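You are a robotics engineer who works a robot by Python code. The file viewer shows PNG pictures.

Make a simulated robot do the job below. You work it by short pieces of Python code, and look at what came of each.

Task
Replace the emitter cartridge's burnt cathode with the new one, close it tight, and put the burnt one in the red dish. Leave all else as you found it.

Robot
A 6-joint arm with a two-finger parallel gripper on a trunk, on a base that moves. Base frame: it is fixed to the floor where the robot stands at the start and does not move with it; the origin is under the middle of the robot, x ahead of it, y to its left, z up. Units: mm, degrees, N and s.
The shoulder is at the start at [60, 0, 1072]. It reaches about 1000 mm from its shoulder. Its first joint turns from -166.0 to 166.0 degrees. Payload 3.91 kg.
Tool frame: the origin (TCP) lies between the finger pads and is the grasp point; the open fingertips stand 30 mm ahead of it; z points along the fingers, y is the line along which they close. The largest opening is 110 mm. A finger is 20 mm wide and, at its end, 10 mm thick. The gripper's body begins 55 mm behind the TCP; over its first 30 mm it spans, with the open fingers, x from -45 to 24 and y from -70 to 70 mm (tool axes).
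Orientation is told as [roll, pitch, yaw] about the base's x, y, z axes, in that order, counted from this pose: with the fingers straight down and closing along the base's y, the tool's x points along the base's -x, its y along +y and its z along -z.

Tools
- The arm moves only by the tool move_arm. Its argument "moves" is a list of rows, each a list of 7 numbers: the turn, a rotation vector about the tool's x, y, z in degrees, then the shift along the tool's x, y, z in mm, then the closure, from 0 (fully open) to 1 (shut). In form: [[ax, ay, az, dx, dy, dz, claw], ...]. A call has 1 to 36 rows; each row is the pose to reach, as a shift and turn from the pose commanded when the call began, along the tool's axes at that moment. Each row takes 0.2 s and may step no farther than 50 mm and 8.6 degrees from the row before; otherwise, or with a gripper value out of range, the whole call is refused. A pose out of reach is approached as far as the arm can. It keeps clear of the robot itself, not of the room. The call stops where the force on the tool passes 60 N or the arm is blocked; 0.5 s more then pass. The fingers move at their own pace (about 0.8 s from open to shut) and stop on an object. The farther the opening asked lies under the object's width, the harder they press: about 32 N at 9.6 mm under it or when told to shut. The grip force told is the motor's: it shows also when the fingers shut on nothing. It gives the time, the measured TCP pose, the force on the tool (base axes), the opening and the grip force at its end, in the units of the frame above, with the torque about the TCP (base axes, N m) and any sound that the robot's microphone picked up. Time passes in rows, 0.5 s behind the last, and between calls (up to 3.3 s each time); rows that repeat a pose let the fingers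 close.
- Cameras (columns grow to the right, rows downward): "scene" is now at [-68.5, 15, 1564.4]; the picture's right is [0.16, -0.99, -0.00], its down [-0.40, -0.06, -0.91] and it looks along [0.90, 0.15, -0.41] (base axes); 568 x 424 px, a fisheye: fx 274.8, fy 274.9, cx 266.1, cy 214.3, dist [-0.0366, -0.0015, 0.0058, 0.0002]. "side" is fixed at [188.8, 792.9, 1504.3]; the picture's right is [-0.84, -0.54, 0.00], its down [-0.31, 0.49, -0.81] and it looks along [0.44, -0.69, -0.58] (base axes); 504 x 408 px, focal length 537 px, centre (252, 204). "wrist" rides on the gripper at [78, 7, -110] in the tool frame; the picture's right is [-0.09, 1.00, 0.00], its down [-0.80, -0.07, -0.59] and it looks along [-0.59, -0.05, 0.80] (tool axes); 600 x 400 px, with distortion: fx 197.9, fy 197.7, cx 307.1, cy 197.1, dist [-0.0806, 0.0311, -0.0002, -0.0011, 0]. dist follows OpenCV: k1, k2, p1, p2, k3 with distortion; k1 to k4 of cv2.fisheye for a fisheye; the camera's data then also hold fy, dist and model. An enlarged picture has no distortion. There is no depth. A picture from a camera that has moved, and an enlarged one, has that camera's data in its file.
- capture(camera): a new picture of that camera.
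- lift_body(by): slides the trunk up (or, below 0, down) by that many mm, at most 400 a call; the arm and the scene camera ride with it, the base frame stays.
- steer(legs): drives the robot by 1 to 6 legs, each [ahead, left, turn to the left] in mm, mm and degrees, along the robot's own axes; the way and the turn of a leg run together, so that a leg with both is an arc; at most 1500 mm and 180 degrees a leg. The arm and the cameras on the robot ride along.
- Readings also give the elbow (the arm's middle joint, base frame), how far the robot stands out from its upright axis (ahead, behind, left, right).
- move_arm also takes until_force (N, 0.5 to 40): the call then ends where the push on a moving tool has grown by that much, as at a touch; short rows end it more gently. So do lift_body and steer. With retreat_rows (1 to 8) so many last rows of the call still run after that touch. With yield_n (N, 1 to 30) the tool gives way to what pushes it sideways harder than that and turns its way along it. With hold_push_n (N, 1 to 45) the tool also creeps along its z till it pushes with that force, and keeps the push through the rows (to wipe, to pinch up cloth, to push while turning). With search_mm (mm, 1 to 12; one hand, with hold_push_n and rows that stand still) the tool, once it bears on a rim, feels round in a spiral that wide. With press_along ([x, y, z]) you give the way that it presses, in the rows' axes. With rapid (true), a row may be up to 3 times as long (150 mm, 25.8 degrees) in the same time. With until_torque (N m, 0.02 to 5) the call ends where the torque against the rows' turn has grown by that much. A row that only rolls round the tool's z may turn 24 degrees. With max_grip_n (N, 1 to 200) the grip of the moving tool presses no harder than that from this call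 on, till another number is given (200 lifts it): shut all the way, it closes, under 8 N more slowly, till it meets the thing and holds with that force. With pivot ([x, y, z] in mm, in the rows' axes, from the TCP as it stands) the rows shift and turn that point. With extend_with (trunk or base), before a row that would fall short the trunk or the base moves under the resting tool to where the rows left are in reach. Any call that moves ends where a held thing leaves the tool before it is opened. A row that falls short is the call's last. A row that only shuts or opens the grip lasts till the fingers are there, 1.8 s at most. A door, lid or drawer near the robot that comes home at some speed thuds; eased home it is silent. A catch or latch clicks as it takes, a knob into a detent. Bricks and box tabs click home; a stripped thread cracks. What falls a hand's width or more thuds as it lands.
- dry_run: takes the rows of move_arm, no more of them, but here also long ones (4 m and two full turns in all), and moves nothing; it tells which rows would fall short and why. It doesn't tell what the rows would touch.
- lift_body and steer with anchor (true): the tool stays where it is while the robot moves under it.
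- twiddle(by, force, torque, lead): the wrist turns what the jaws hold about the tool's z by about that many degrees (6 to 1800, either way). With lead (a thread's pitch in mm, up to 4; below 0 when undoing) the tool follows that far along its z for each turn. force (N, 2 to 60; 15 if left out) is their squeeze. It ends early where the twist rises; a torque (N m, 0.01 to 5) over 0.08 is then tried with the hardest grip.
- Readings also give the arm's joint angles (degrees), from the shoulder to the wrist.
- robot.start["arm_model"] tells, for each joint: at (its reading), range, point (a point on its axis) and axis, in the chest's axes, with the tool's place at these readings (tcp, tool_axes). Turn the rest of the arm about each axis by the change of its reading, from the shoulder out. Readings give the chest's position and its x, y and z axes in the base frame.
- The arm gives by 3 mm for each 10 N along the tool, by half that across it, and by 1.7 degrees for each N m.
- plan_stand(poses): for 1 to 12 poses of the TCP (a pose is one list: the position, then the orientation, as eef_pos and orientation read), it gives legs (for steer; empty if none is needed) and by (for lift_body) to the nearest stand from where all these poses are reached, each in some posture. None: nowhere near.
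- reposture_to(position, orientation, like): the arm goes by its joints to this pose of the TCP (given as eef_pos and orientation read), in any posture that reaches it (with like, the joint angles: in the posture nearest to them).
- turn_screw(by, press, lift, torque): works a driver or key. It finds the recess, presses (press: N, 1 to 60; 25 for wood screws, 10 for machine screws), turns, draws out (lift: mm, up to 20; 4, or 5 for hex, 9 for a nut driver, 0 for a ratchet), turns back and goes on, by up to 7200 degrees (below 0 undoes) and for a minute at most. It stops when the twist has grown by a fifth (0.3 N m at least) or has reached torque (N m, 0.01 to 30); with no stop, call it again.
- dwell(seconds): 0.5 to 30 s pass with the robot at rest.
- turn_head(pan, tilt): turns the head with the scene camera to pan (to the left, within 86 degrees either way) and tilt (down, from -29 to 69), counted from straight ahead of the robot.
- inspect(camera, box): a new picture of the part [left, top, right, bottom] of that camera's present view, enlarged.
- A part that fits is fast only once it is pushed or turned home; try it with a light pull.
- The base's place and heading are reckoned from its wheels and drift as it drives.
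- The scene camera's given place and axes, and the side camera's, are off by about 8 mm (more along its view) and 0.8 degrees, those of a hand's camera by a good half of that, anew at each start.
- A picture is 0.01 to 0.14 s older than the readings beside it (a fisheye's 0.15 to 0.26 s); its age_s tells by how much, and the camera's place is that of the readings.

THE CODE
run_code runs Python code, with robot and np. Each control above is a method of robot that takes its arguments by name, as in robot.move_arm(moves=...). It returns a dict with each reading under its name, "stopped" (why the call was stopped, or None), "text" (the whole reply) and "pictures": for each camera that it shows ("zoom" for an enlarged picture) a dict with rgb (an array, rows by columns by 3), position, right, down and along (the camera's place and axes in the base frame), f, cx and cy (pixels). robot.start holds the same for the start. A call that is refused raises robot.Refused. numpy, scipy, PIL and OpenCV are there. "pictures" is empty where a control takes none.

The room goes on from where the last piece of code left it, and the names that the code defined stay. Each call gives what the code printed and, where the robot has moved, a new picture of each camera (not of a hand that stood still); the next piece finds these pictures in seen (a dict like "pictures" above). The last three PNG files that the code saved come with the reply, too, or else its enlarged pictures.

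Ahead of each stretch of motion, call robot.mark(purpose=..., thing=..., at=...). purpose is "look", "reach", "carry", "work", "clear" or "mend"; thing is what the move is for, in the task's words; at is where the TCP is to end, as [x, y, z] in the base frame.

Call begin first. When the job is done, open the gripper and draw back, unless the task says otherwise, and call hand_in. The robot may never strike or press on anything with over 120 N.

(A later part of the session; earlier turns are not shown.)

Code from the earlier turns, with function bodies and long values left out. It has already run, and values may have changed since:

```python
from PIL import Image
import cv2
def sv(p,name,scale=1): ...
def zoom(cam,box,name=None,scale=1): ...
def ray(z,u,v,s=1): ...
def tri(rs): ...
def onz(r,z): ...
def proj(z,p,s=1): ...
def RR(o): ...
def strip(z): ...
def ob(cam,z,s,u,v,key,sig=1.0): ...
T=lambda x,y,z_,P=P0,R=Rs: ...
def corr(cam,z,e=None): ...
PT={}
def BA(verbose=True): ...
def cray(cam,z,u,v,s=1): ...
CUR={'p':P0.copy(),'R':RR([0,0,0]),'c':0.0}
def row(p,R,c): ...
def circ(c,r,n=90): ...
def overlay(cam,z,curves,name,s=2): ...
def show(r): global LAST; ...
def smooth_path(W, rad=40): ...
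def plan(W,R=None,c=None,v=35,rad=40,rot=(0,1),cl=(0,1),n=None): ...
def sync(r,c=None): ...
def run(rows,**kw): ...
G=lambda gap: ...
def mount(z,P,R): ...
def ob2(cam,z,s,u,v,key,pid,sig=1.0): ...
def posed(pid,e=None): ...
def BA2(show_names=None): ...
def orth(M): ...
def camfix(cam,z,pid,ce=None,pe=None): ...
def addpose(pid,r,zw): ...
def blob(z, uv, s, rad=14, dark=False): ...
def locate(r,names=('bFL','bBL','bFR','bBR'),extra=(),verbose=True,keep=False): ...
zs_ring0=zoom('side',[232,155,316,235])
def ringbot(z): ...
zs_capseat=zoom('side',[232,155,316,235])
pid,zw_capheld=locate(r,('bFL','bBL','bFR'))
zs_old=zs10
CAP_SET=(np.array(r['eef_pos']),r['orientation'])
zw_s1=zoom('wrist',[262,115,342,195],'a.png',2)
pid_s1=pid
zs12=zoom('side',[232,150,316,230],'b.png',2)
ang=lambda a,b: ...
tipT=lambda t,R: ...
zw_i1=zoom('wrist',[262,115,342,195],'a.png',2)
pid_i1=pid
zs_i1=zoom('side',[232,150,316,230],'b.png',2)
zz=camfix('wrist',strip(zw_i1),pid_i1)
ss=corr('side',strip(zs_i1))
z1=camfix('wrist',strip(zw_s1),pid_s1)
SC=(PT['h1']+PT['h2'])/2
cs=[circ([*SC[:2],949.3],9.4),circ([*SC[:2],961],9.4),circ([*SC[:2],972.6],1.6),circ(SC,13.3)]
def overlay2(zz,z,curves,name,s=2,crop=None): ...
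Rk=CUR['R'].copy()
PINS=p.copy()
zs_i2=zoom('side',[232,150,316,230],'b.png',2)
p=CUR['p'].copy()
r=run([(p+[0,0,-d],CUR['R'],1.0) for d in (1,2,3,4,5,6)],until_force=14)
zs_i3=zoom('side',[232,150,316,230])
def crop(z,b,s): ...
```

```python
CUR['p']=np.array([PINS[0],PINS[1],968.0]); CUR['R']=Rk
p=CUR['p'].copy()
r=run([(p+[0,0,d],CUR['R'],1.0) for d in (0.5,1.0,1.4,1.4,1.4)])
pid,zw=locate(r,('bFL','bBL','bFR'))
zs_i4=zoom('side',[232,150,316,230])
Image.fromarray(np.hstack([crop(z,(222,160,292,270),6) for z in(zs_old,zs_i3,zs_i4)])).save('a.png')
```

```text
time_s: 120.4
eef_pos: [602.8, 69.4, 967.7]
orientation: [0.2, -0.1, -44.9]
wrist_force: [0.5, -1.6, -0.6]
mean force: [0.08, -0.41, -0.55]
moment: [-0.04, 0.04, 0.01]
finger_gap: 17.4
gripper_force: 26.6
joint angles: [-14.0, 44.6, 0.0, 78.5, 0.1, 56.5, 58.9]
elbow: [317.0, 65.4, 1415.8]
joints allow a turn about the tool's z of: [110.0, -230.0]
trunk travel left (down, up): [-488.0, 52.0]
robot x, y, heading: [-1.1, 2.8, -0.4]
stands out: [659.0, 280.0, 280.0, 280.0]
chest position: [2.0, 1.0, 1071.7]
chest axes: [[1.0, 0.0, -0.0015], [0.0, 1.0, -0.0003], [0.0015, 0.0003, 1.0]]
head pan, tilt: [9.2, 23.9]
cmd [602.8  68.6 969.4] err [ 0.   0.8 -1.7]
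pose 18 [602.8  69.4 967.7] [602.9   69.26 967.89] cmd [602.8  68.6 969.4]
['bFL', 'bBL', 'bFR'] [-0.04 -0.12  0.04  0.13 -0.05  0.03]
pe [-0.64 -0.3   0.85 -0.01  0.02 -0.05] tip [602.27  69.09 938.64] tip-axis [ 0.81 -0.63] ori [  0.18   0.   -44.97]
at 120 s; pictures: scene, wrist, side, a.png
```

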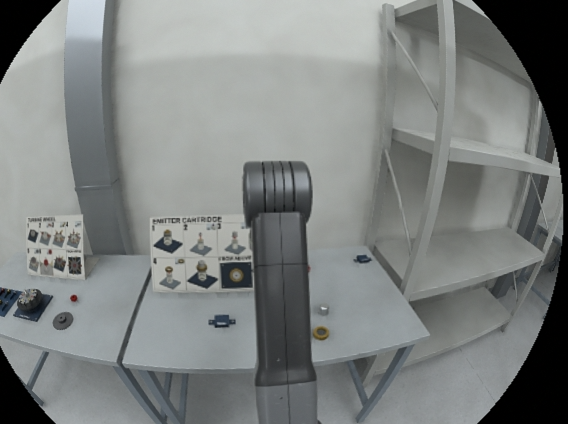

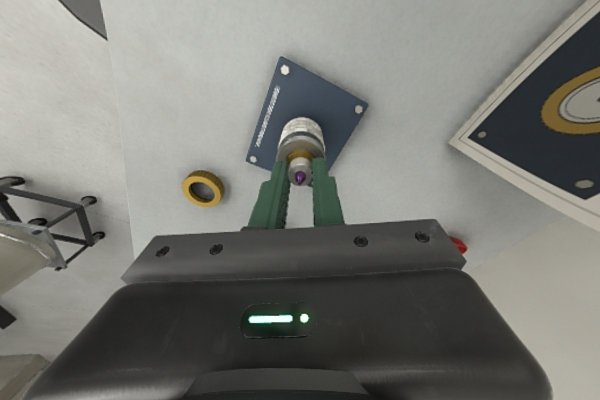

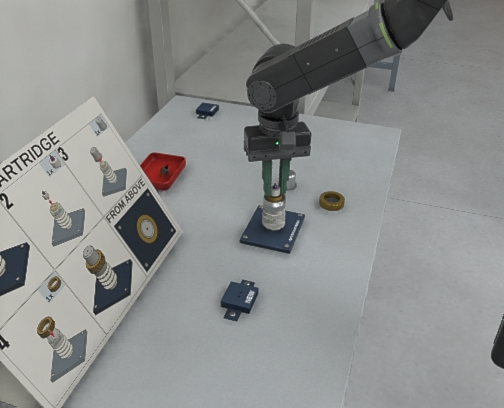

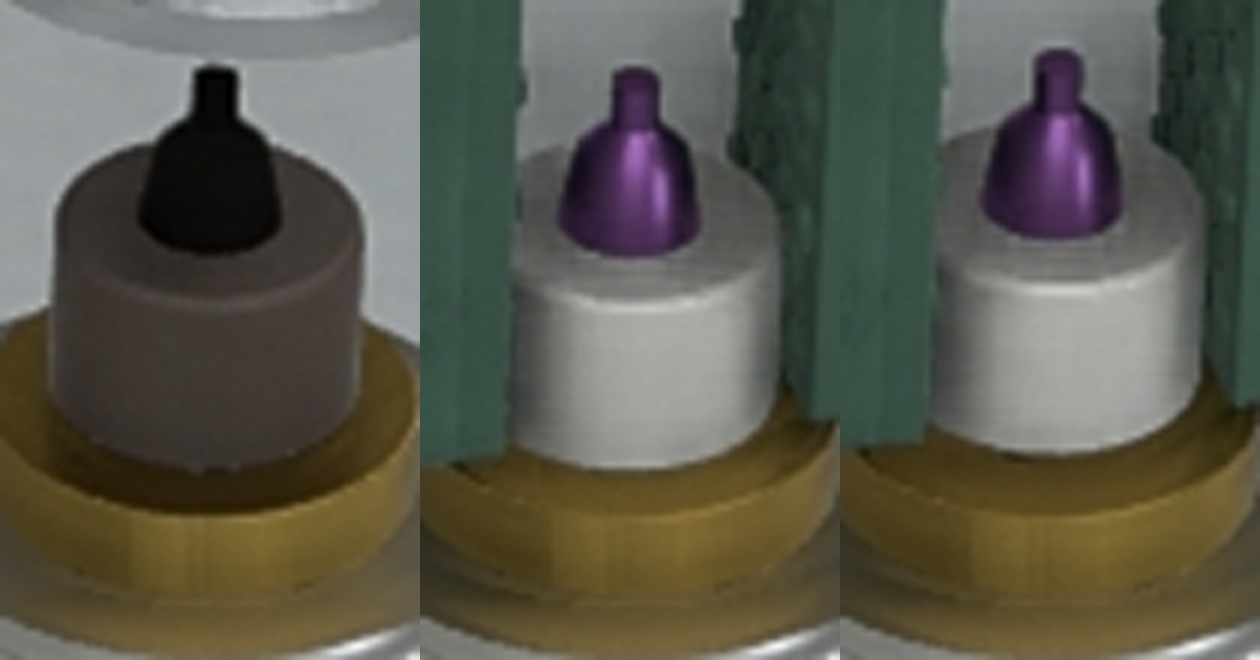

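```python
robot.mark(purpose='work',thing="new cathode",at=[601.8,69.5,967.5])
p=CUR['p'].copy()
r=run([(p+[0,0,d],CUR['R'],1.0) for d in (2,6,10,13,15,13,10,8,6.5,5,3,1,0)],until_force=6)
pid,zw=locate(r,('bFL','bBL','bFR'))
if not r['stopped']:
    r=run([(p+[0,0,-d],CUR['R'],1.0) for d in (1,2,3,4,5,6,7,8,9)],until_force=18)
    pid,zw=locate(r,('bFL','bBL','bFR'))
zs_i5=zoom('side',[232,150,316,230]); zw_i5=zoom('wrist',[262,115,342,195],'b.png',2)
Image.fromarray(np.hstack([crop(z,(222,160,292,270),6) for z in(zs_old,zs_i3,zs_i5)])).save('a.png')
```

```text
time_s: 123.4
eef_pos: [602.8, 69.4, 967.4]
orientation: [0.2, -0.1, -44.9]
wrist_force: [-0.5, -0.3, 0.3]
moment: [0.02, -0.03, -0.03]
finger_gap: 17.4
gripper_force: 26.1
joint angles: [-14.0, 44.6, 0.0, 78.6, 0.1, 56.5, 59.0]
elbow: [317.0, 65.4, 1415.8]
joints allow a turn about the tool's z of: [110.0, -230.0]
trunk travel left (down, up): [-488.0, 52.0]
robot x, y, heading: [-1.1, 2.8, -0.4]
stands out: [659.0, 280.0, 280.0, 280.0]
chest position: [2.0, 1.0, 1071.7]
chest axes: [[1.0, 0.0, -0.0015], [0.0, 1.0, -0.0003], [0.0015, 0.0003, 1.0]]
head pan, tilt: [9.2, 23.9]
cmd [602.8  68.6 969.4] err [ 0.   0.8 -2. ]
pose 19 [602.8  69.4 967.4] [602.91  69.25 967.49] cmd [602.8  68.6 969.4]
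['bFL', 'bBL', 'bFR'] [-0.06 -0.1   0.09  0.13 -0.09  0.02]
pe [-0.68 -0.32  1.36 -0.    0.02 -0.05] tip [602.25  69.08 938.8 ] tip-axis [ 0.78 -0.65] ori [  0.18  -0.   -44.97]
time_s: 126.0
eef_pos: [603.6, 69.4, 968.4]
orientation: [0.3, -0.2, -44.8]
wrist_force: [1.1, -0.7, 2.9]
moment: [0.01, -0.04, 0.0]
finger_gap: 17.4
gripper_force: 26.3
joint angles: [-14.0, 44.7, 0.0, 78.5, 0.1, 56.4, 58.9]
elbow: [320.6, 64.4, 1413.4]
joints allow a turn about the tool's z of: [110.0, -230.0]
trunk travel left (down, up): [-488.0, 52.0]
robot x, y, heading: [-1.1, 2.8, -0.4]
stands out: [659.0, 280.0, 280.0, 280.0]
chest position: [1.8, 0.9, 1071.5]
chest axes: [[1.0, 0.0, -0.0013], [0.0, 1.0, -0.0003], [0.0013, 0.0003, 1.0]]
head pan, tilt: [9.2, 23.9]
stopped in row 9: the force on the tool changed by as much as was asked; the commanded pose now lies on the row's line, as far along as the tool got
cmd [603.6  69.4 968.4] err [0. 0. 0.]
pose 20 [603.6  69.4 968.4] [602.2   67.9  967.66] cmd [603.6  69.4 968.4]
['bFL', 'bBL', 'bFR'] [ 0.08 -0.06 -0.05  0.12 -0.05 -0.13]
pe [-0.5   0.37 -0.51  0.03  0.01 -0.12] tip [602.52  69.07 937.52] tip-axis [ 1.06 -0.65] ori [  0.22  -0.11 -44.93]
at 126 s; pictures: scene, wrist, side, b.png, a.png
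```

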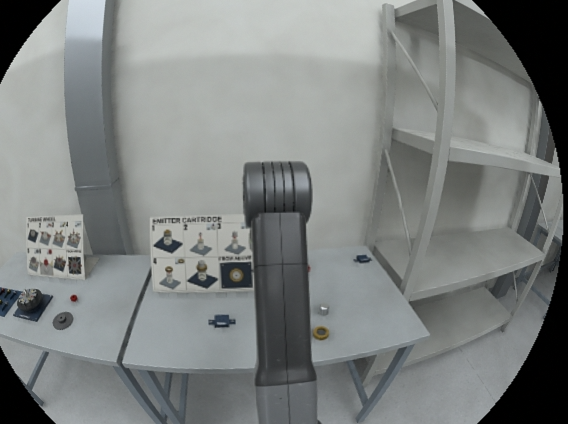

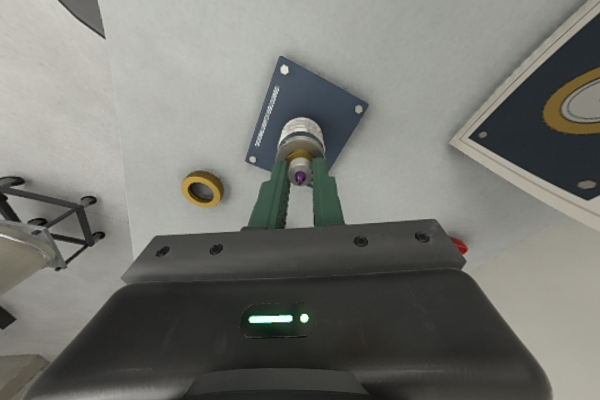

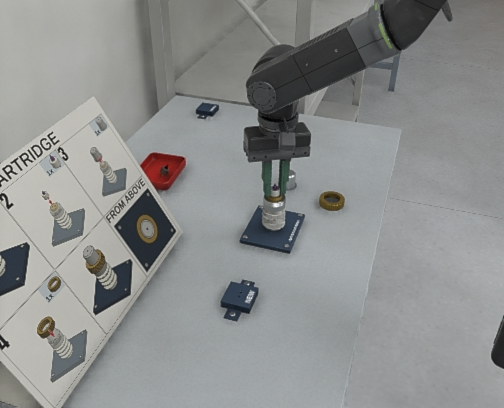

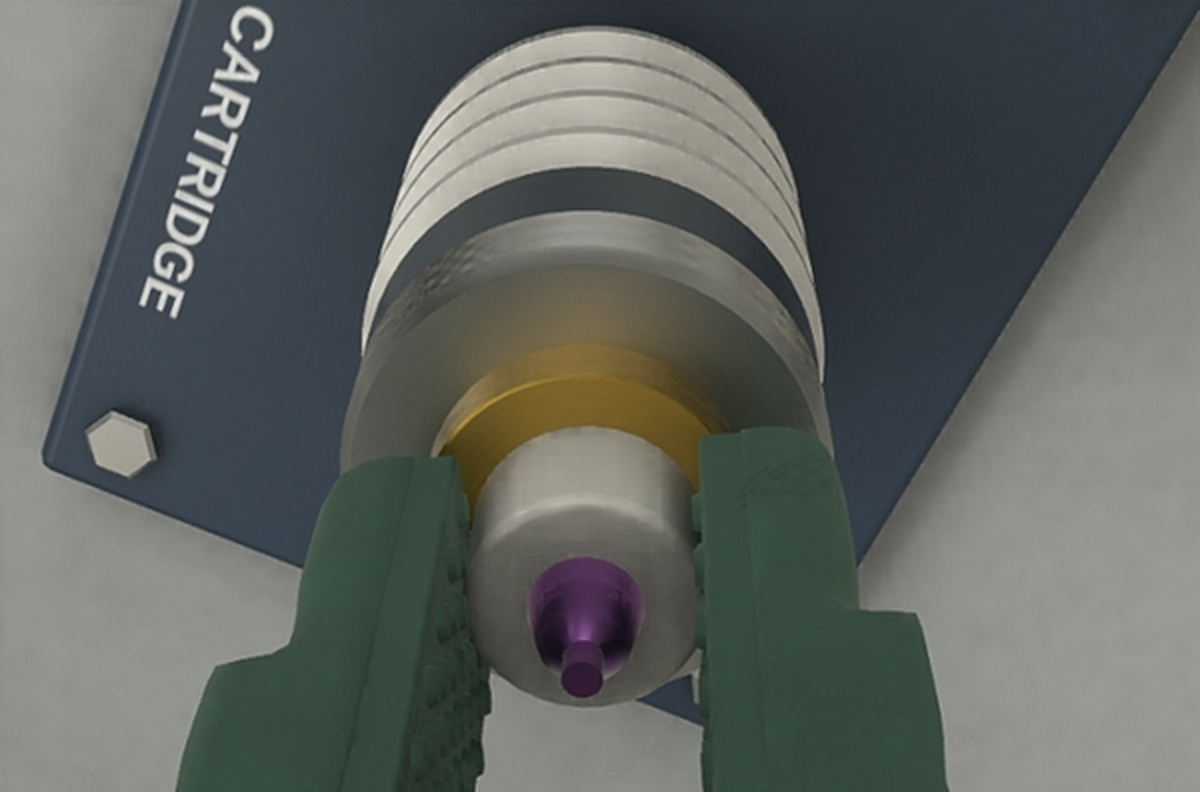

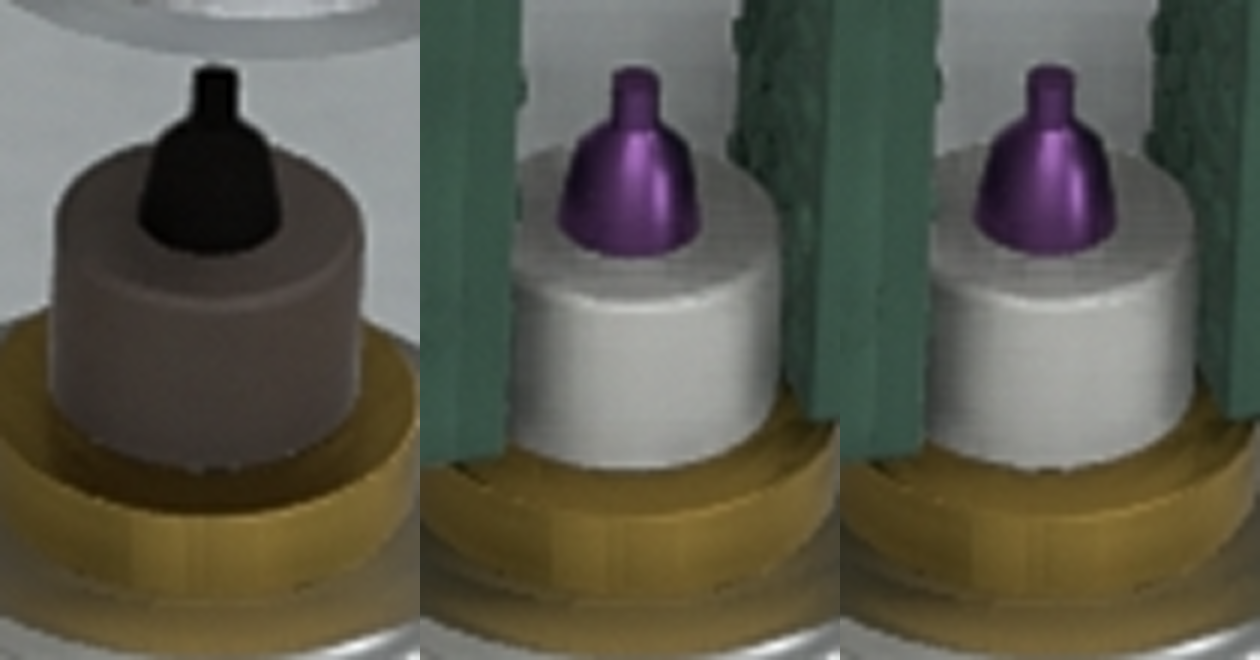

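```python
print(CAP_SET, onz(cray('side',zs12,649,231,2),883.3))
CUR['p']=np.array([PINS[0],PINS[1],968.0]); CUR['R']=Rk
robot.mark(purpose='clear',thing="new cathode",at=[602,69,968])
r=run([(CUR['p'],CUR['R'],G(34))])
zs_i6=zoom('side',[232,150,316,230])
robot.mark(purpose='reach',thing="emitter cartridge's cap",at=[658.5,-85.5,892])
rows=plan([[602.8,68.6,1025],[658.8,-85.8,1015],[658.8,-85.8,893]],None,G(50),v=35,rad=[30,90],cl=(.1,.5)); print(len(rows))
print(np.array([np.r_[q[0]+30*q[1][:,2]] for q in rows]).round(0).tolist())
r=run(rows)
zw_c=zoom('wrist',[200,45,410,225],'b.png',2); sv(zw_capheld,'c.png',2)
zs_i7=zoom('side',[232,150,316,230])
Image.fromarray(np.hstack([crop(z,(222,160,292,270),6) for z in(zs_old,zs_i6,zs_i7)])).save('a.png')
```

```text
(array([658.1, -86. , 892. ]), [-0.1, -0.1, -45.0]) [656.73 -83.5  883.3 ]
time_s: 126.5
eef_pos: [603.7, 70.0, 967.2]
orientation: [0.2, -0.1, -44.8]
wrist_force: [-0.5, 0.2, -0.4]
mean force: [0.57, -0.44, 1.3]
moment: [0.01, 0.0, -0.01]
finger_gap: 33.6
gripper_force: 0.0
joint angles: [-14.1, 44.8, 0.0, 78.5, 0.1, 56.4, 59.0]
elbow: [321.2, 65.0, 1410.6]
joints allow a turn about the tool's z of: [110.0, -230.0]
trunk travel left (down, up): [-488.0, 52.0]
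robot x, y, heading: [-1.1, 2.8, -0.4]
stands out: [659.0, 280.0, 280.0, 280.0]
chest position: [2.0, 1.1, 1071.6]
chest axes: [[1.0, 0.0001, -0.0015], [-0.0001, 1.0, -0.0004], [0.0015, 0.0004, 1.0]]
head pan, tilt: [9.2, 23.9]
cmd [602.8  68.6 968. ] err [ 0.9  1.4 -0.8]
13
[[603.0, 69.0, 943.0], [603.0, 69.0, 957.0], [603.0, 67.0, 979.0], [611.0, 47.0, 993.0], [621.0, 17.0, 992.0], [633.0, -14.0, 989.0], [644.0, -46.0, 981.0], [653.0, -70.0, 959.0], [657.0, -82.0, 931.0], [659.0, -86.0, 904.0], [659.0, -86.0, 882.0], [659.0, -86.0, 868.0], [659.0, -86.0, 863.0]]
time_s: 130.0
eef_pos: [658.8, -83.5, 893.0]
orientation: [0.2, 0.1, -44.9]
wrist_force: [0.3, -0.1, 0.1]
moment: [-0.02, -0.01, 0.01]
finger_gap: 50.6
gripper_force: 0.2
joint angles: [1.8, 57.2, 0.0, 68.0, 0.4, 54.7, 42.8]
elbow: [394.1, -9.2, 1348.1]
joints allow a turn about the tool's z of: [130.0, -210.0]
trunk travel left (down, up): [-488.0, 52.0]
robot x, y, heading: [-1.1, 2.8, -0.4]
stands out: [715.0, 280.0, 280.0, 280.0]
chest position: [2.3, 0.5, 1071.7]
chest axes: [[1.0, 0.0, -0.0018], [0.0, 1.0, 0.0001], [0.0018, -0.0001, 1.0]]
head pan, tilt: [9.2, 23.9]
cmd [658.8 -85.8 893. ] err [0.  2.3 0. ]
at 130 s; pictures: scene, wrist, side, b.png, c.png, a.png
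```

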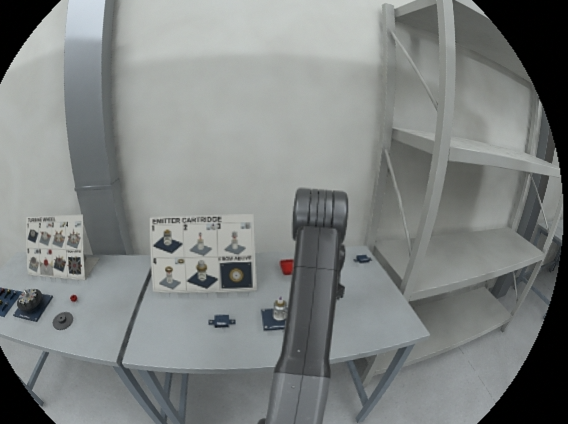

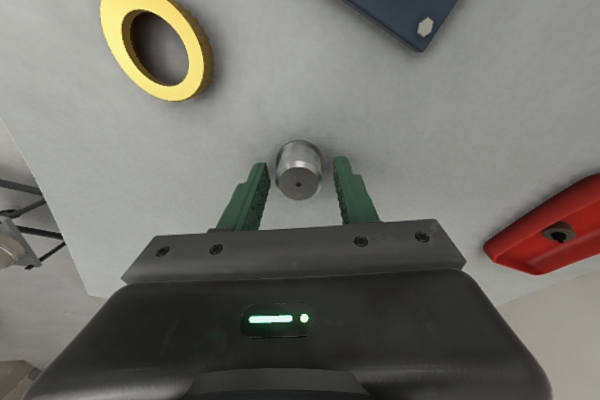

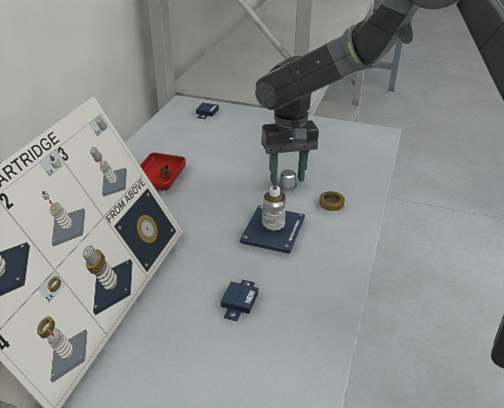

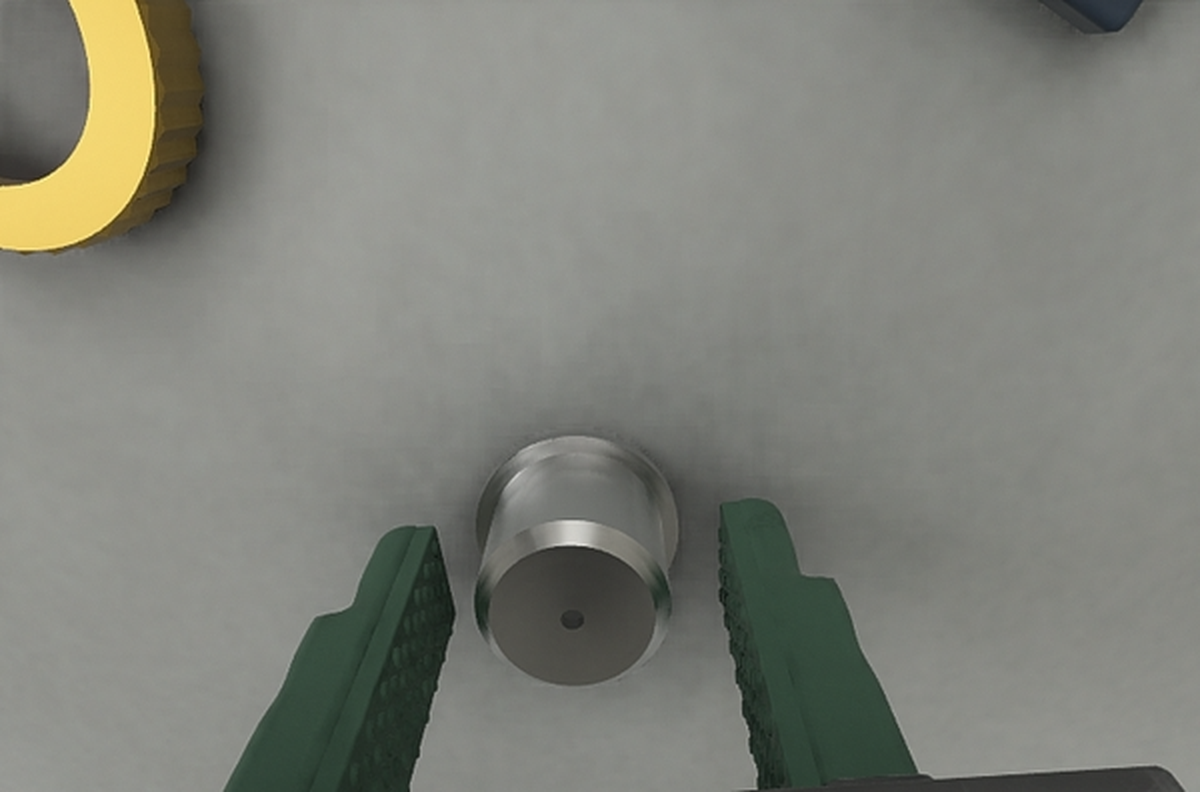

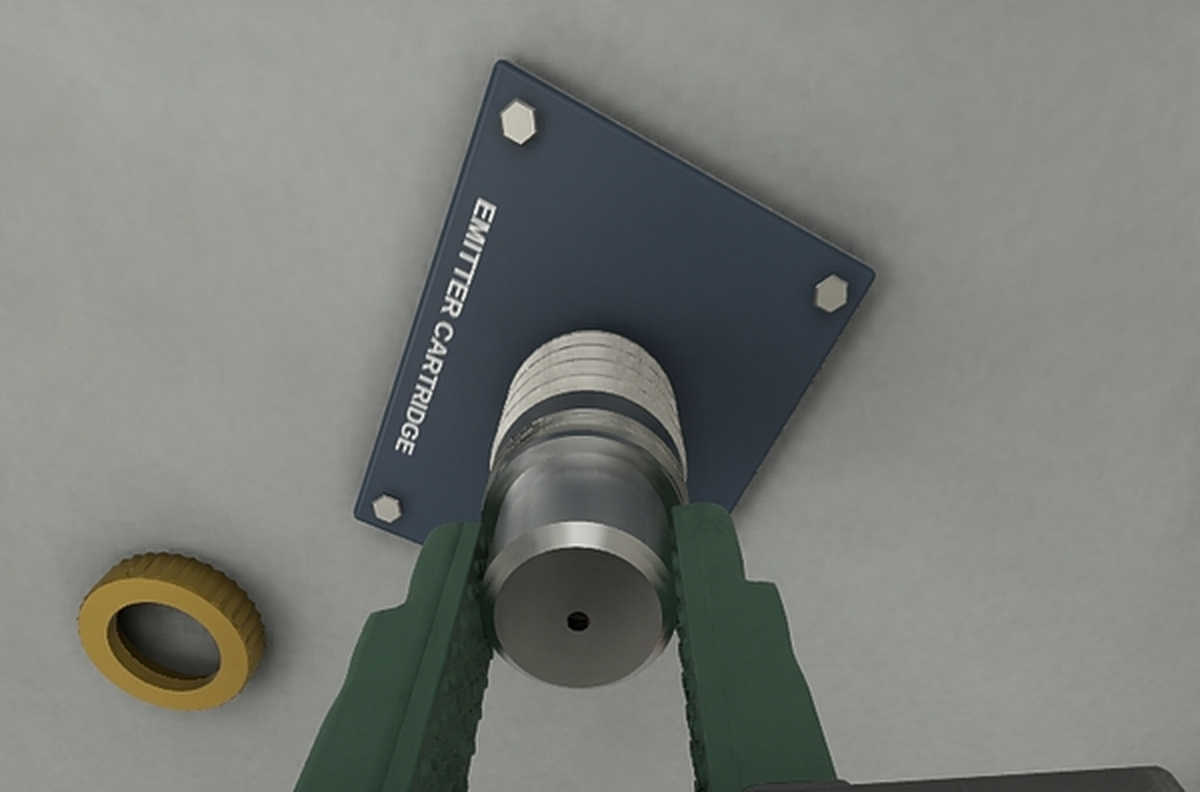

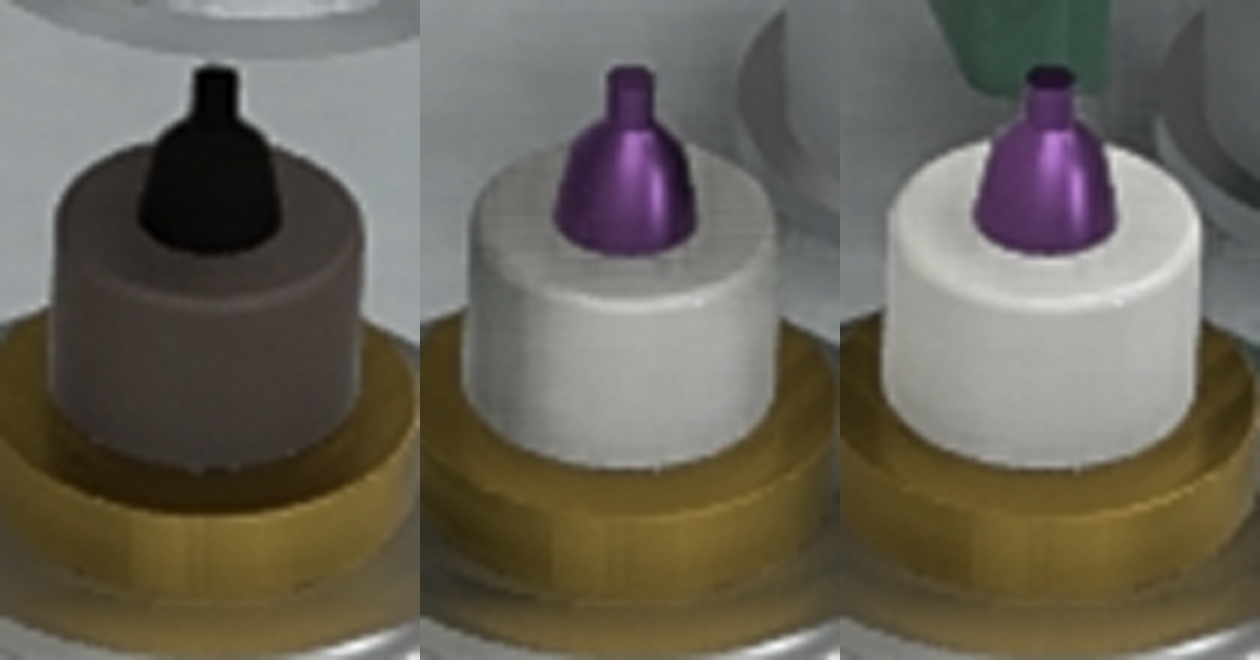

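```python
p=CUR['p']+[-0.4,-1.0,-1.5]
r=run([(p,CUR['R'],G(42)),(p,CUR['R'],1.0)],max_grip_n=18)
robot.mark(purpose='carry',thing="emitter cartridge's cap",at=[601.5,69.7,1006])
rows=plan([[p[0],p[1],1032],[602.0,68.9,1032],[602.0,68.9,1007]],None,None,v=32,rad=[100,28]); print(len(rows))
print(np.array([np.r_[q[0]+41.5*q[1][:,2]] for q in rows]).round(0).tolist())
r=run(rows)
pid,zw=locate(r,('bFL','bBL','bFR')); sv(zw,'a.png',2)
zs_c1=zoom('side',[232,150,316,230],'b.png',2)
```

```text
time_s: 132.0
eef_pos: [659.1, -83.7, 891.5]
orientation: [0.2, -0.3, -44.9]
wrist_force: [-0.1, 0.2, -1.3]
moment: [-0.01, -0.02, 0.0]
finger_gap: 32.7
gripper_force: 15.7
joint angles: [1.8, 57.1, 0.0, 68.5, -0.1, 53.9, 43.1]
elbow: [394.1, -9.2, 1348.1]
joints allow a turn about the tool's z of: [130.0, -210.0]
trunk travel left (down, up): [-488.0, 52.0]
robot x, y, heading: [-1.1, 2.8, -0.4]
stands out: [715.0, 280.0, 280.0, 280.0]
chest position: [2.4, 0.5, 1071.7]
chest axes: [[1.0, 0.0, -0.0019], [0.0, 1.0, 0.0001], [0.0019, -0.0001, 1.0]]
head pan, tilt: [9.2, 23.9]
cmd [658.4 -86.8 891.5] err [0.7 3.1 0. ]
14
[[658.0, -87.0, 854.0], [658.0, -87.0, 866.0], [658.0, -87.0, 884.0], [658.0, -86.0, 907.0], [657.0, -82.0, 933.0], [653.0, -71.0, 960.0], [645.0, -50.0, 981.0], [635.0, -23.0, 990.0], [625.0, 4.0, 990.0], [616.0, 30.0, 990.0], [608.0, 51.0, 990.0], [603.0, 65.0, 981.0], [602.0, 69.0, 970.0], [602.0, 69.0, 966.0]]
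time_s: 135.8
eef_pos: [603.6, 70.2, 1007.2]
orientation: [0.2, -0.3, -44.9]
wrist_force: [0.5, 0.6, -1.9]
moment: [-0.02, 0.02, -0.03]
finger_gap: 32.7
gripper_force: 16.3
joint angles: [-14.3, 41.5, 0.0, 76.9, -0.2, 61.3, 59.3]
elbow: [301.7, 60.7, 1427.0]
joints allow a turn about the tool's z of: [110.0, -230.0]
trunk travel left (down, up): [-488.0, 52.0]
robot x, y, heading: [-1.1, 2.8, -0.4]
stands out: [659.0, 280.0, 280.0, 280.0]
chest position: [1.9, 1.0, 1071.7]
chest axes: [[1.0, 0.0, -0.0015], [0.0, 1.0, -0.0004], [0.0015, 0.0004, 1.0]]
head pan, tilt: [9.2, 23.9]
cmd [ 602.    68.9 1007. ] err [1.6 1.3 0.2]
pose 21 [ 603.6   70.2 1007.2] [ 601.84   69.5  1005.76] cmd [ 602.    68.9 1007. ]
['bFL', 'bBL', 'bFR'] [ 0.01 -0.01 -0.   -0.03 -0.01 -0.03]
pe [-0.62  0.97 -0.23  0.05  0.03 -0.01] tip [602.22  70.78 976.25] tip-axis [0.76 1.06] ori [  0.11  -0.21 -44.9 ]
at 136 s; pictures: scene, wrist, side, a.png, b.png
```

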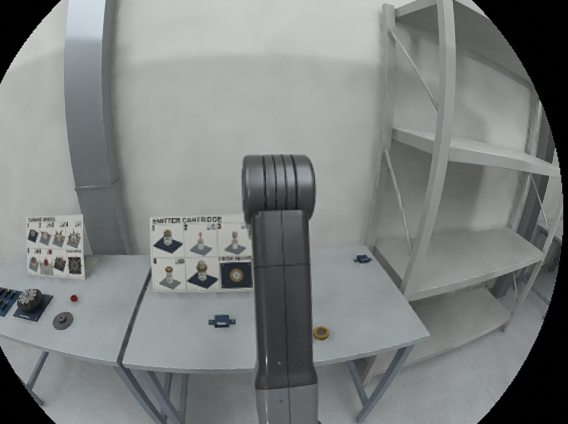

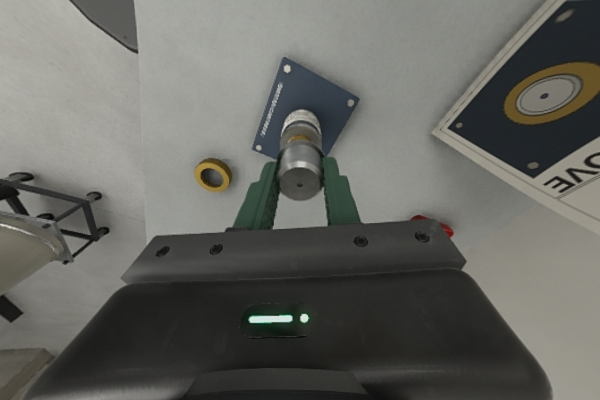

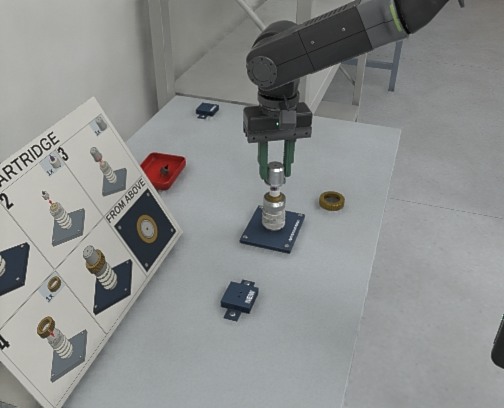

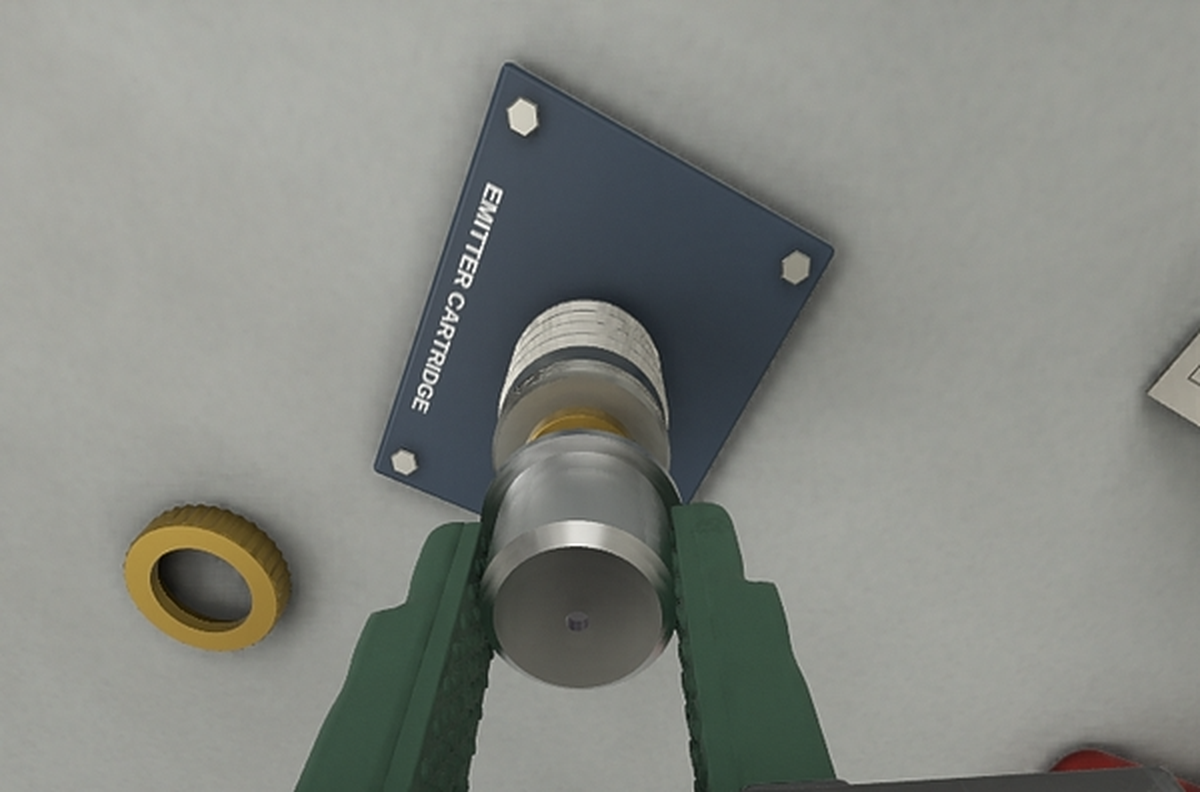

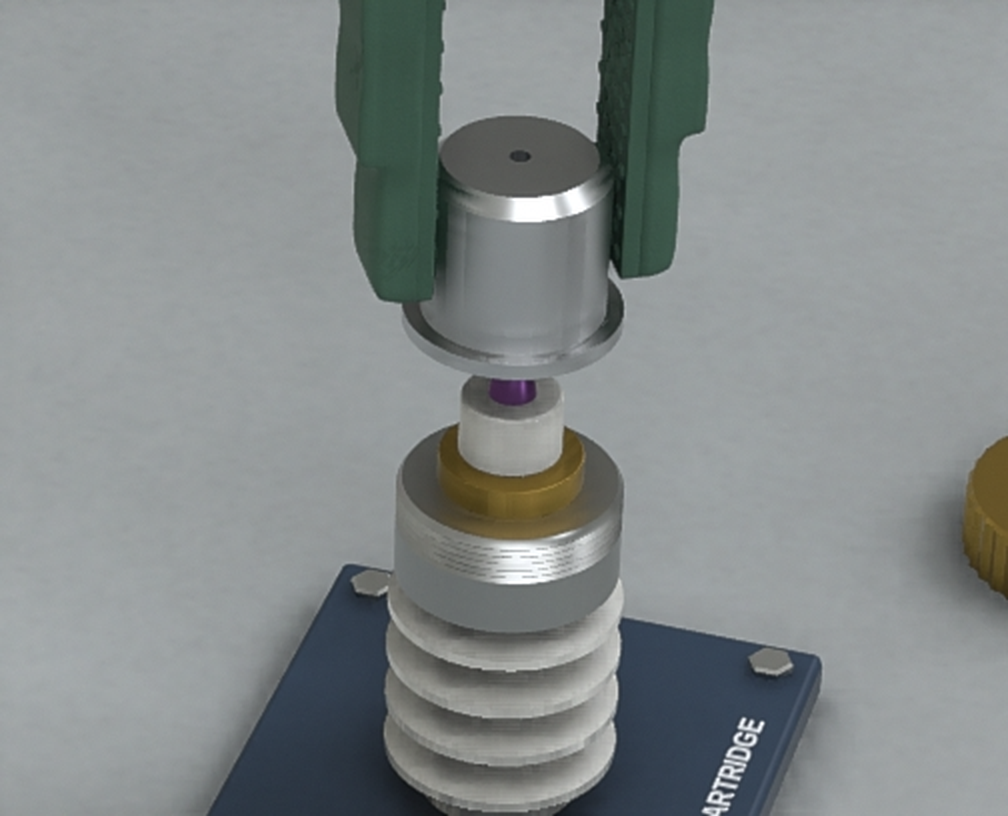

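```python
p=CUR['p']+[-0.6,-1.6,0]
r=run([(p+[0,0,-d],CUR['R'],1.0) for d in (2,6,11,16,21,25,27)],until_force=4)
pid,zw=locate(r,('bFL','bBL','bFR'))
zs_c2=zoom('side',[232,150,316,230],'b.png',2)
zz=camfix('wrist',strip(zw),pid); ss=corr('side',strip(zs_c2))
P,R,_=posed(pid); q=proj(ss,P+8*R[:,2],2); b=blob(zs_c2,q,2,16,True); print(b,tri([ray(zz,577,621,2),ray(ss,*b,2)]),PT['hole'])
```

```text
time_s: 137.6
eef_pos: [600.9, 68.2, 979.8]
orientation: [0.2, -0.3, -44.9]
wrist_force: [-0.2, -0.4, 0.0]
moment: [-0.01, 0.02, 0.03]
finger_gap: 32.7
gripper_force: 15.8
joint angles: [-14.1, 43.5, 0.0, 78.4, -0.2, 57.7, 59.1]
elbow: [311.6, 64.9, 1420.0]
joints allow a turn about the tool's z of: [110.0, -230.0]
trunk travel left (down, up): [-488.0, 52.0]
robot x, y, heading: [-1.1, 2.8, -0.4]
stands out: [658.0, 280.0, 280.0, 280.0]
chest position: [2.0, 1.0, 1071.7]
chest axes: [[1.0, 0.0, -0.0015], [0.0, 1.0, -0.0004], [0.0015, 0.0004, 1.0]]
head pan, tilt: [9.2, 23.9]
cmd [601.4  67.3 980. ] err [-0.5  0.9 -0.2]
pose 22 [600.9  68.2 979.8] [600.68  67.62 978.5 ] cmd [601.4  67.3 980. ]
['bFL', 'bBL', 'bFR'] [ 0.04 -0.08  0.09  0.05 -0.12  0.04]
pe [-0.04  0.88  0.82  0.03 -0.   -0.06] tip [600.88  68.76 949.97] tip-axis [-0.58 -0.96] ori [  0.14  -0.21 -44.9 ]
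(np.float64(525.9585798816568), np.float64(279.3786982248521)) (array([599.85,  69.69, 972.28]), [0.1, 0.1]) [601.46  69.72 962.72]
at 138 s; pictures: scene, wrist, side, b.png
```

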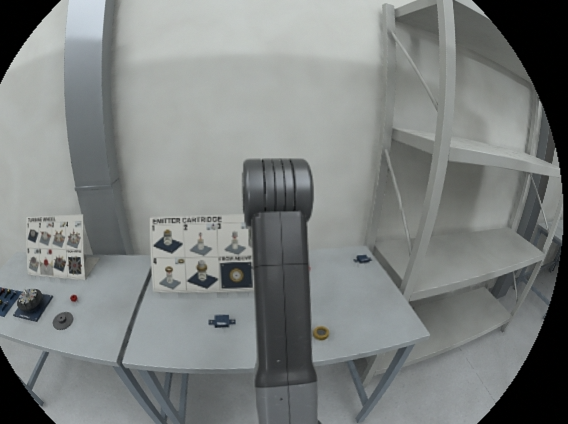

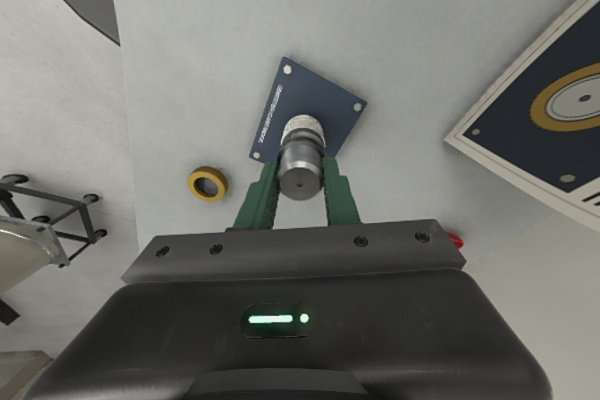

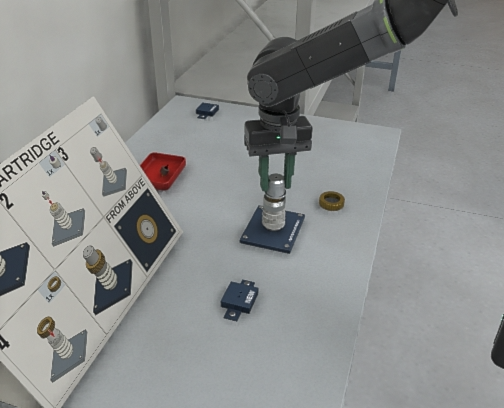

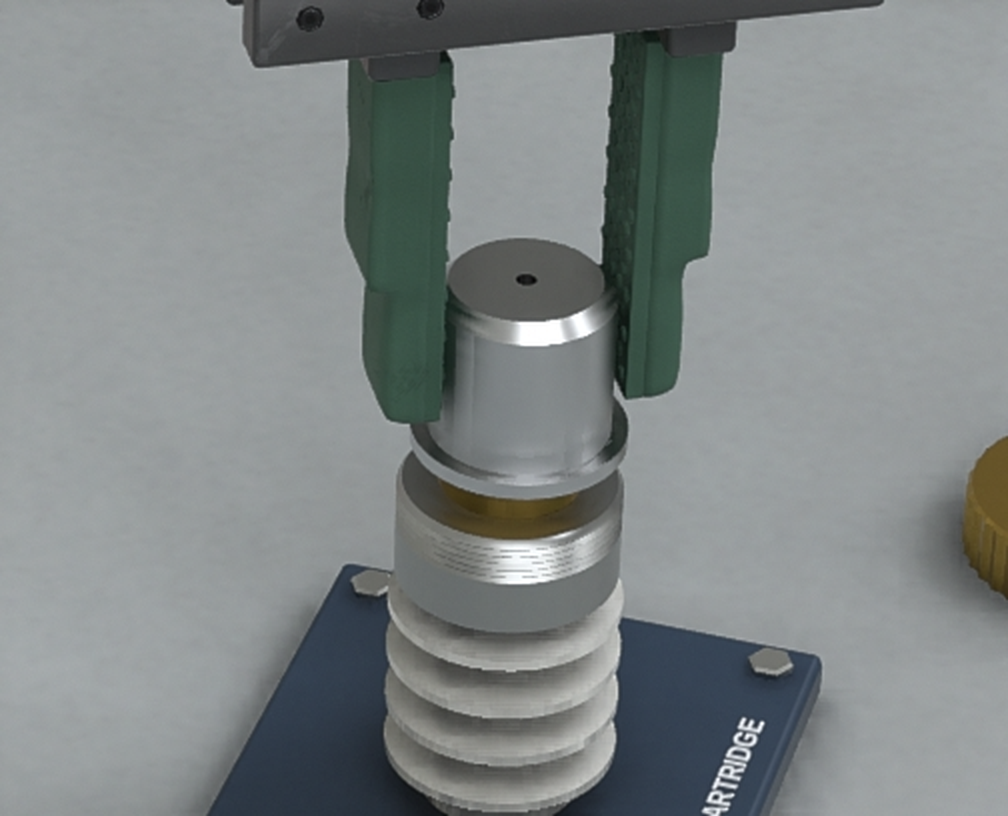

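```python
robot.mark(purpose='carry',thing="emitter cartridge's cap",at=[601.5,69.7,970.5])
p=CUR['p']+[1.3,0.25,0]; Rk=CUR['R'].copy()
r=run([(p+[0,0,-d],CUR['R'],1.0) for d in (1,2.5,4,6,8,9.5,11,12,13,14)],until_force=6)
PC=p.copy()
pid,zw=locate(r,('bFL','bBL','bFR'))
zs_c3=zoom('side',[232,155,316,235],'b.png',2); sv(zs_capseat,'a.png',2)
zz=camfix('wrist',strip(zw),pid); ss=corr('side',strip(zs_c3))
P,R,_=posed(pid); q=proj(ss,P+8*R[:,2],2); b=blob(zs_c3,q,2,16,True); print(b,tri([ray(zz,577,621,2),ray(ss,*b,2)]),PT['hole'],blob(zs_ring0,q,2,16,True))
```

```text
time_s: 139.9
eef_pos: [603.6, 69.4, 971.1]
orientation: [0.1, -0.3, -44.9]
wrist_force: [-0.6, -1.1, -0.2]
moment: [-0.05, 0.01, 0.0]
finger_gap: 32.7
gripper_force: 16.7
joint angles: [-14.1, 44.4, 0.0, 78.6, -0.2, 56.7, 59.1]
elbow: [317.4, 61.6, 1413.9]
joints allow a turn about the tool's z of: [110.0, -230.0]
trunk travel left (down, up): [-488.0, 52.0]
robot x, y, heading: [-1.1, 2.8, -0.4]
stands out: [659.0, 280.0, 280.0, 280.0]
chest position: [2.0, 1.0, 1071.6]
chest axes: [[1.0, 0.0, -0.0015], [0.0, 1.0, -0.0004], [0.0015, 0.0004, 1.0]]
head pan, tilt: [9.2, 23.9]
stopped in row 9: the force on the tool changed by as much as was asked; the commanded pose now lies on the row's line, as far along as the tool got
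cmd [603.6  69.4 971.1] err [0. 0. 0.]
pose 23 [603.6  69.4 971.1] [601.35  68.76 970.18] cmd [603.6  69.4 971.1]
['bFL', 'bBL', 'bFR'] [-0.01 -0.02 -0.06  0.05  0.02 -0.03]
pe [-0.41 -0.5  -0.24 -0.02  0.01 -0.01] tip [602.19  68.49 940.4 ] tip-axis [ 0.73 -1.23] ori [  0.05  -0.28 -44.9 ]
(np.float64(518.7322404371585), np.float64(270.78142076502735)) (array([601.12,  69.46, 962.73]), [0.0, 0.0]) [601.46  69.72 962.72] (np.float64(516.4437869822485), np.float64(271.0473372781065))
at 140 s; pictures: scene, wrist, side, b.png, a.png
```

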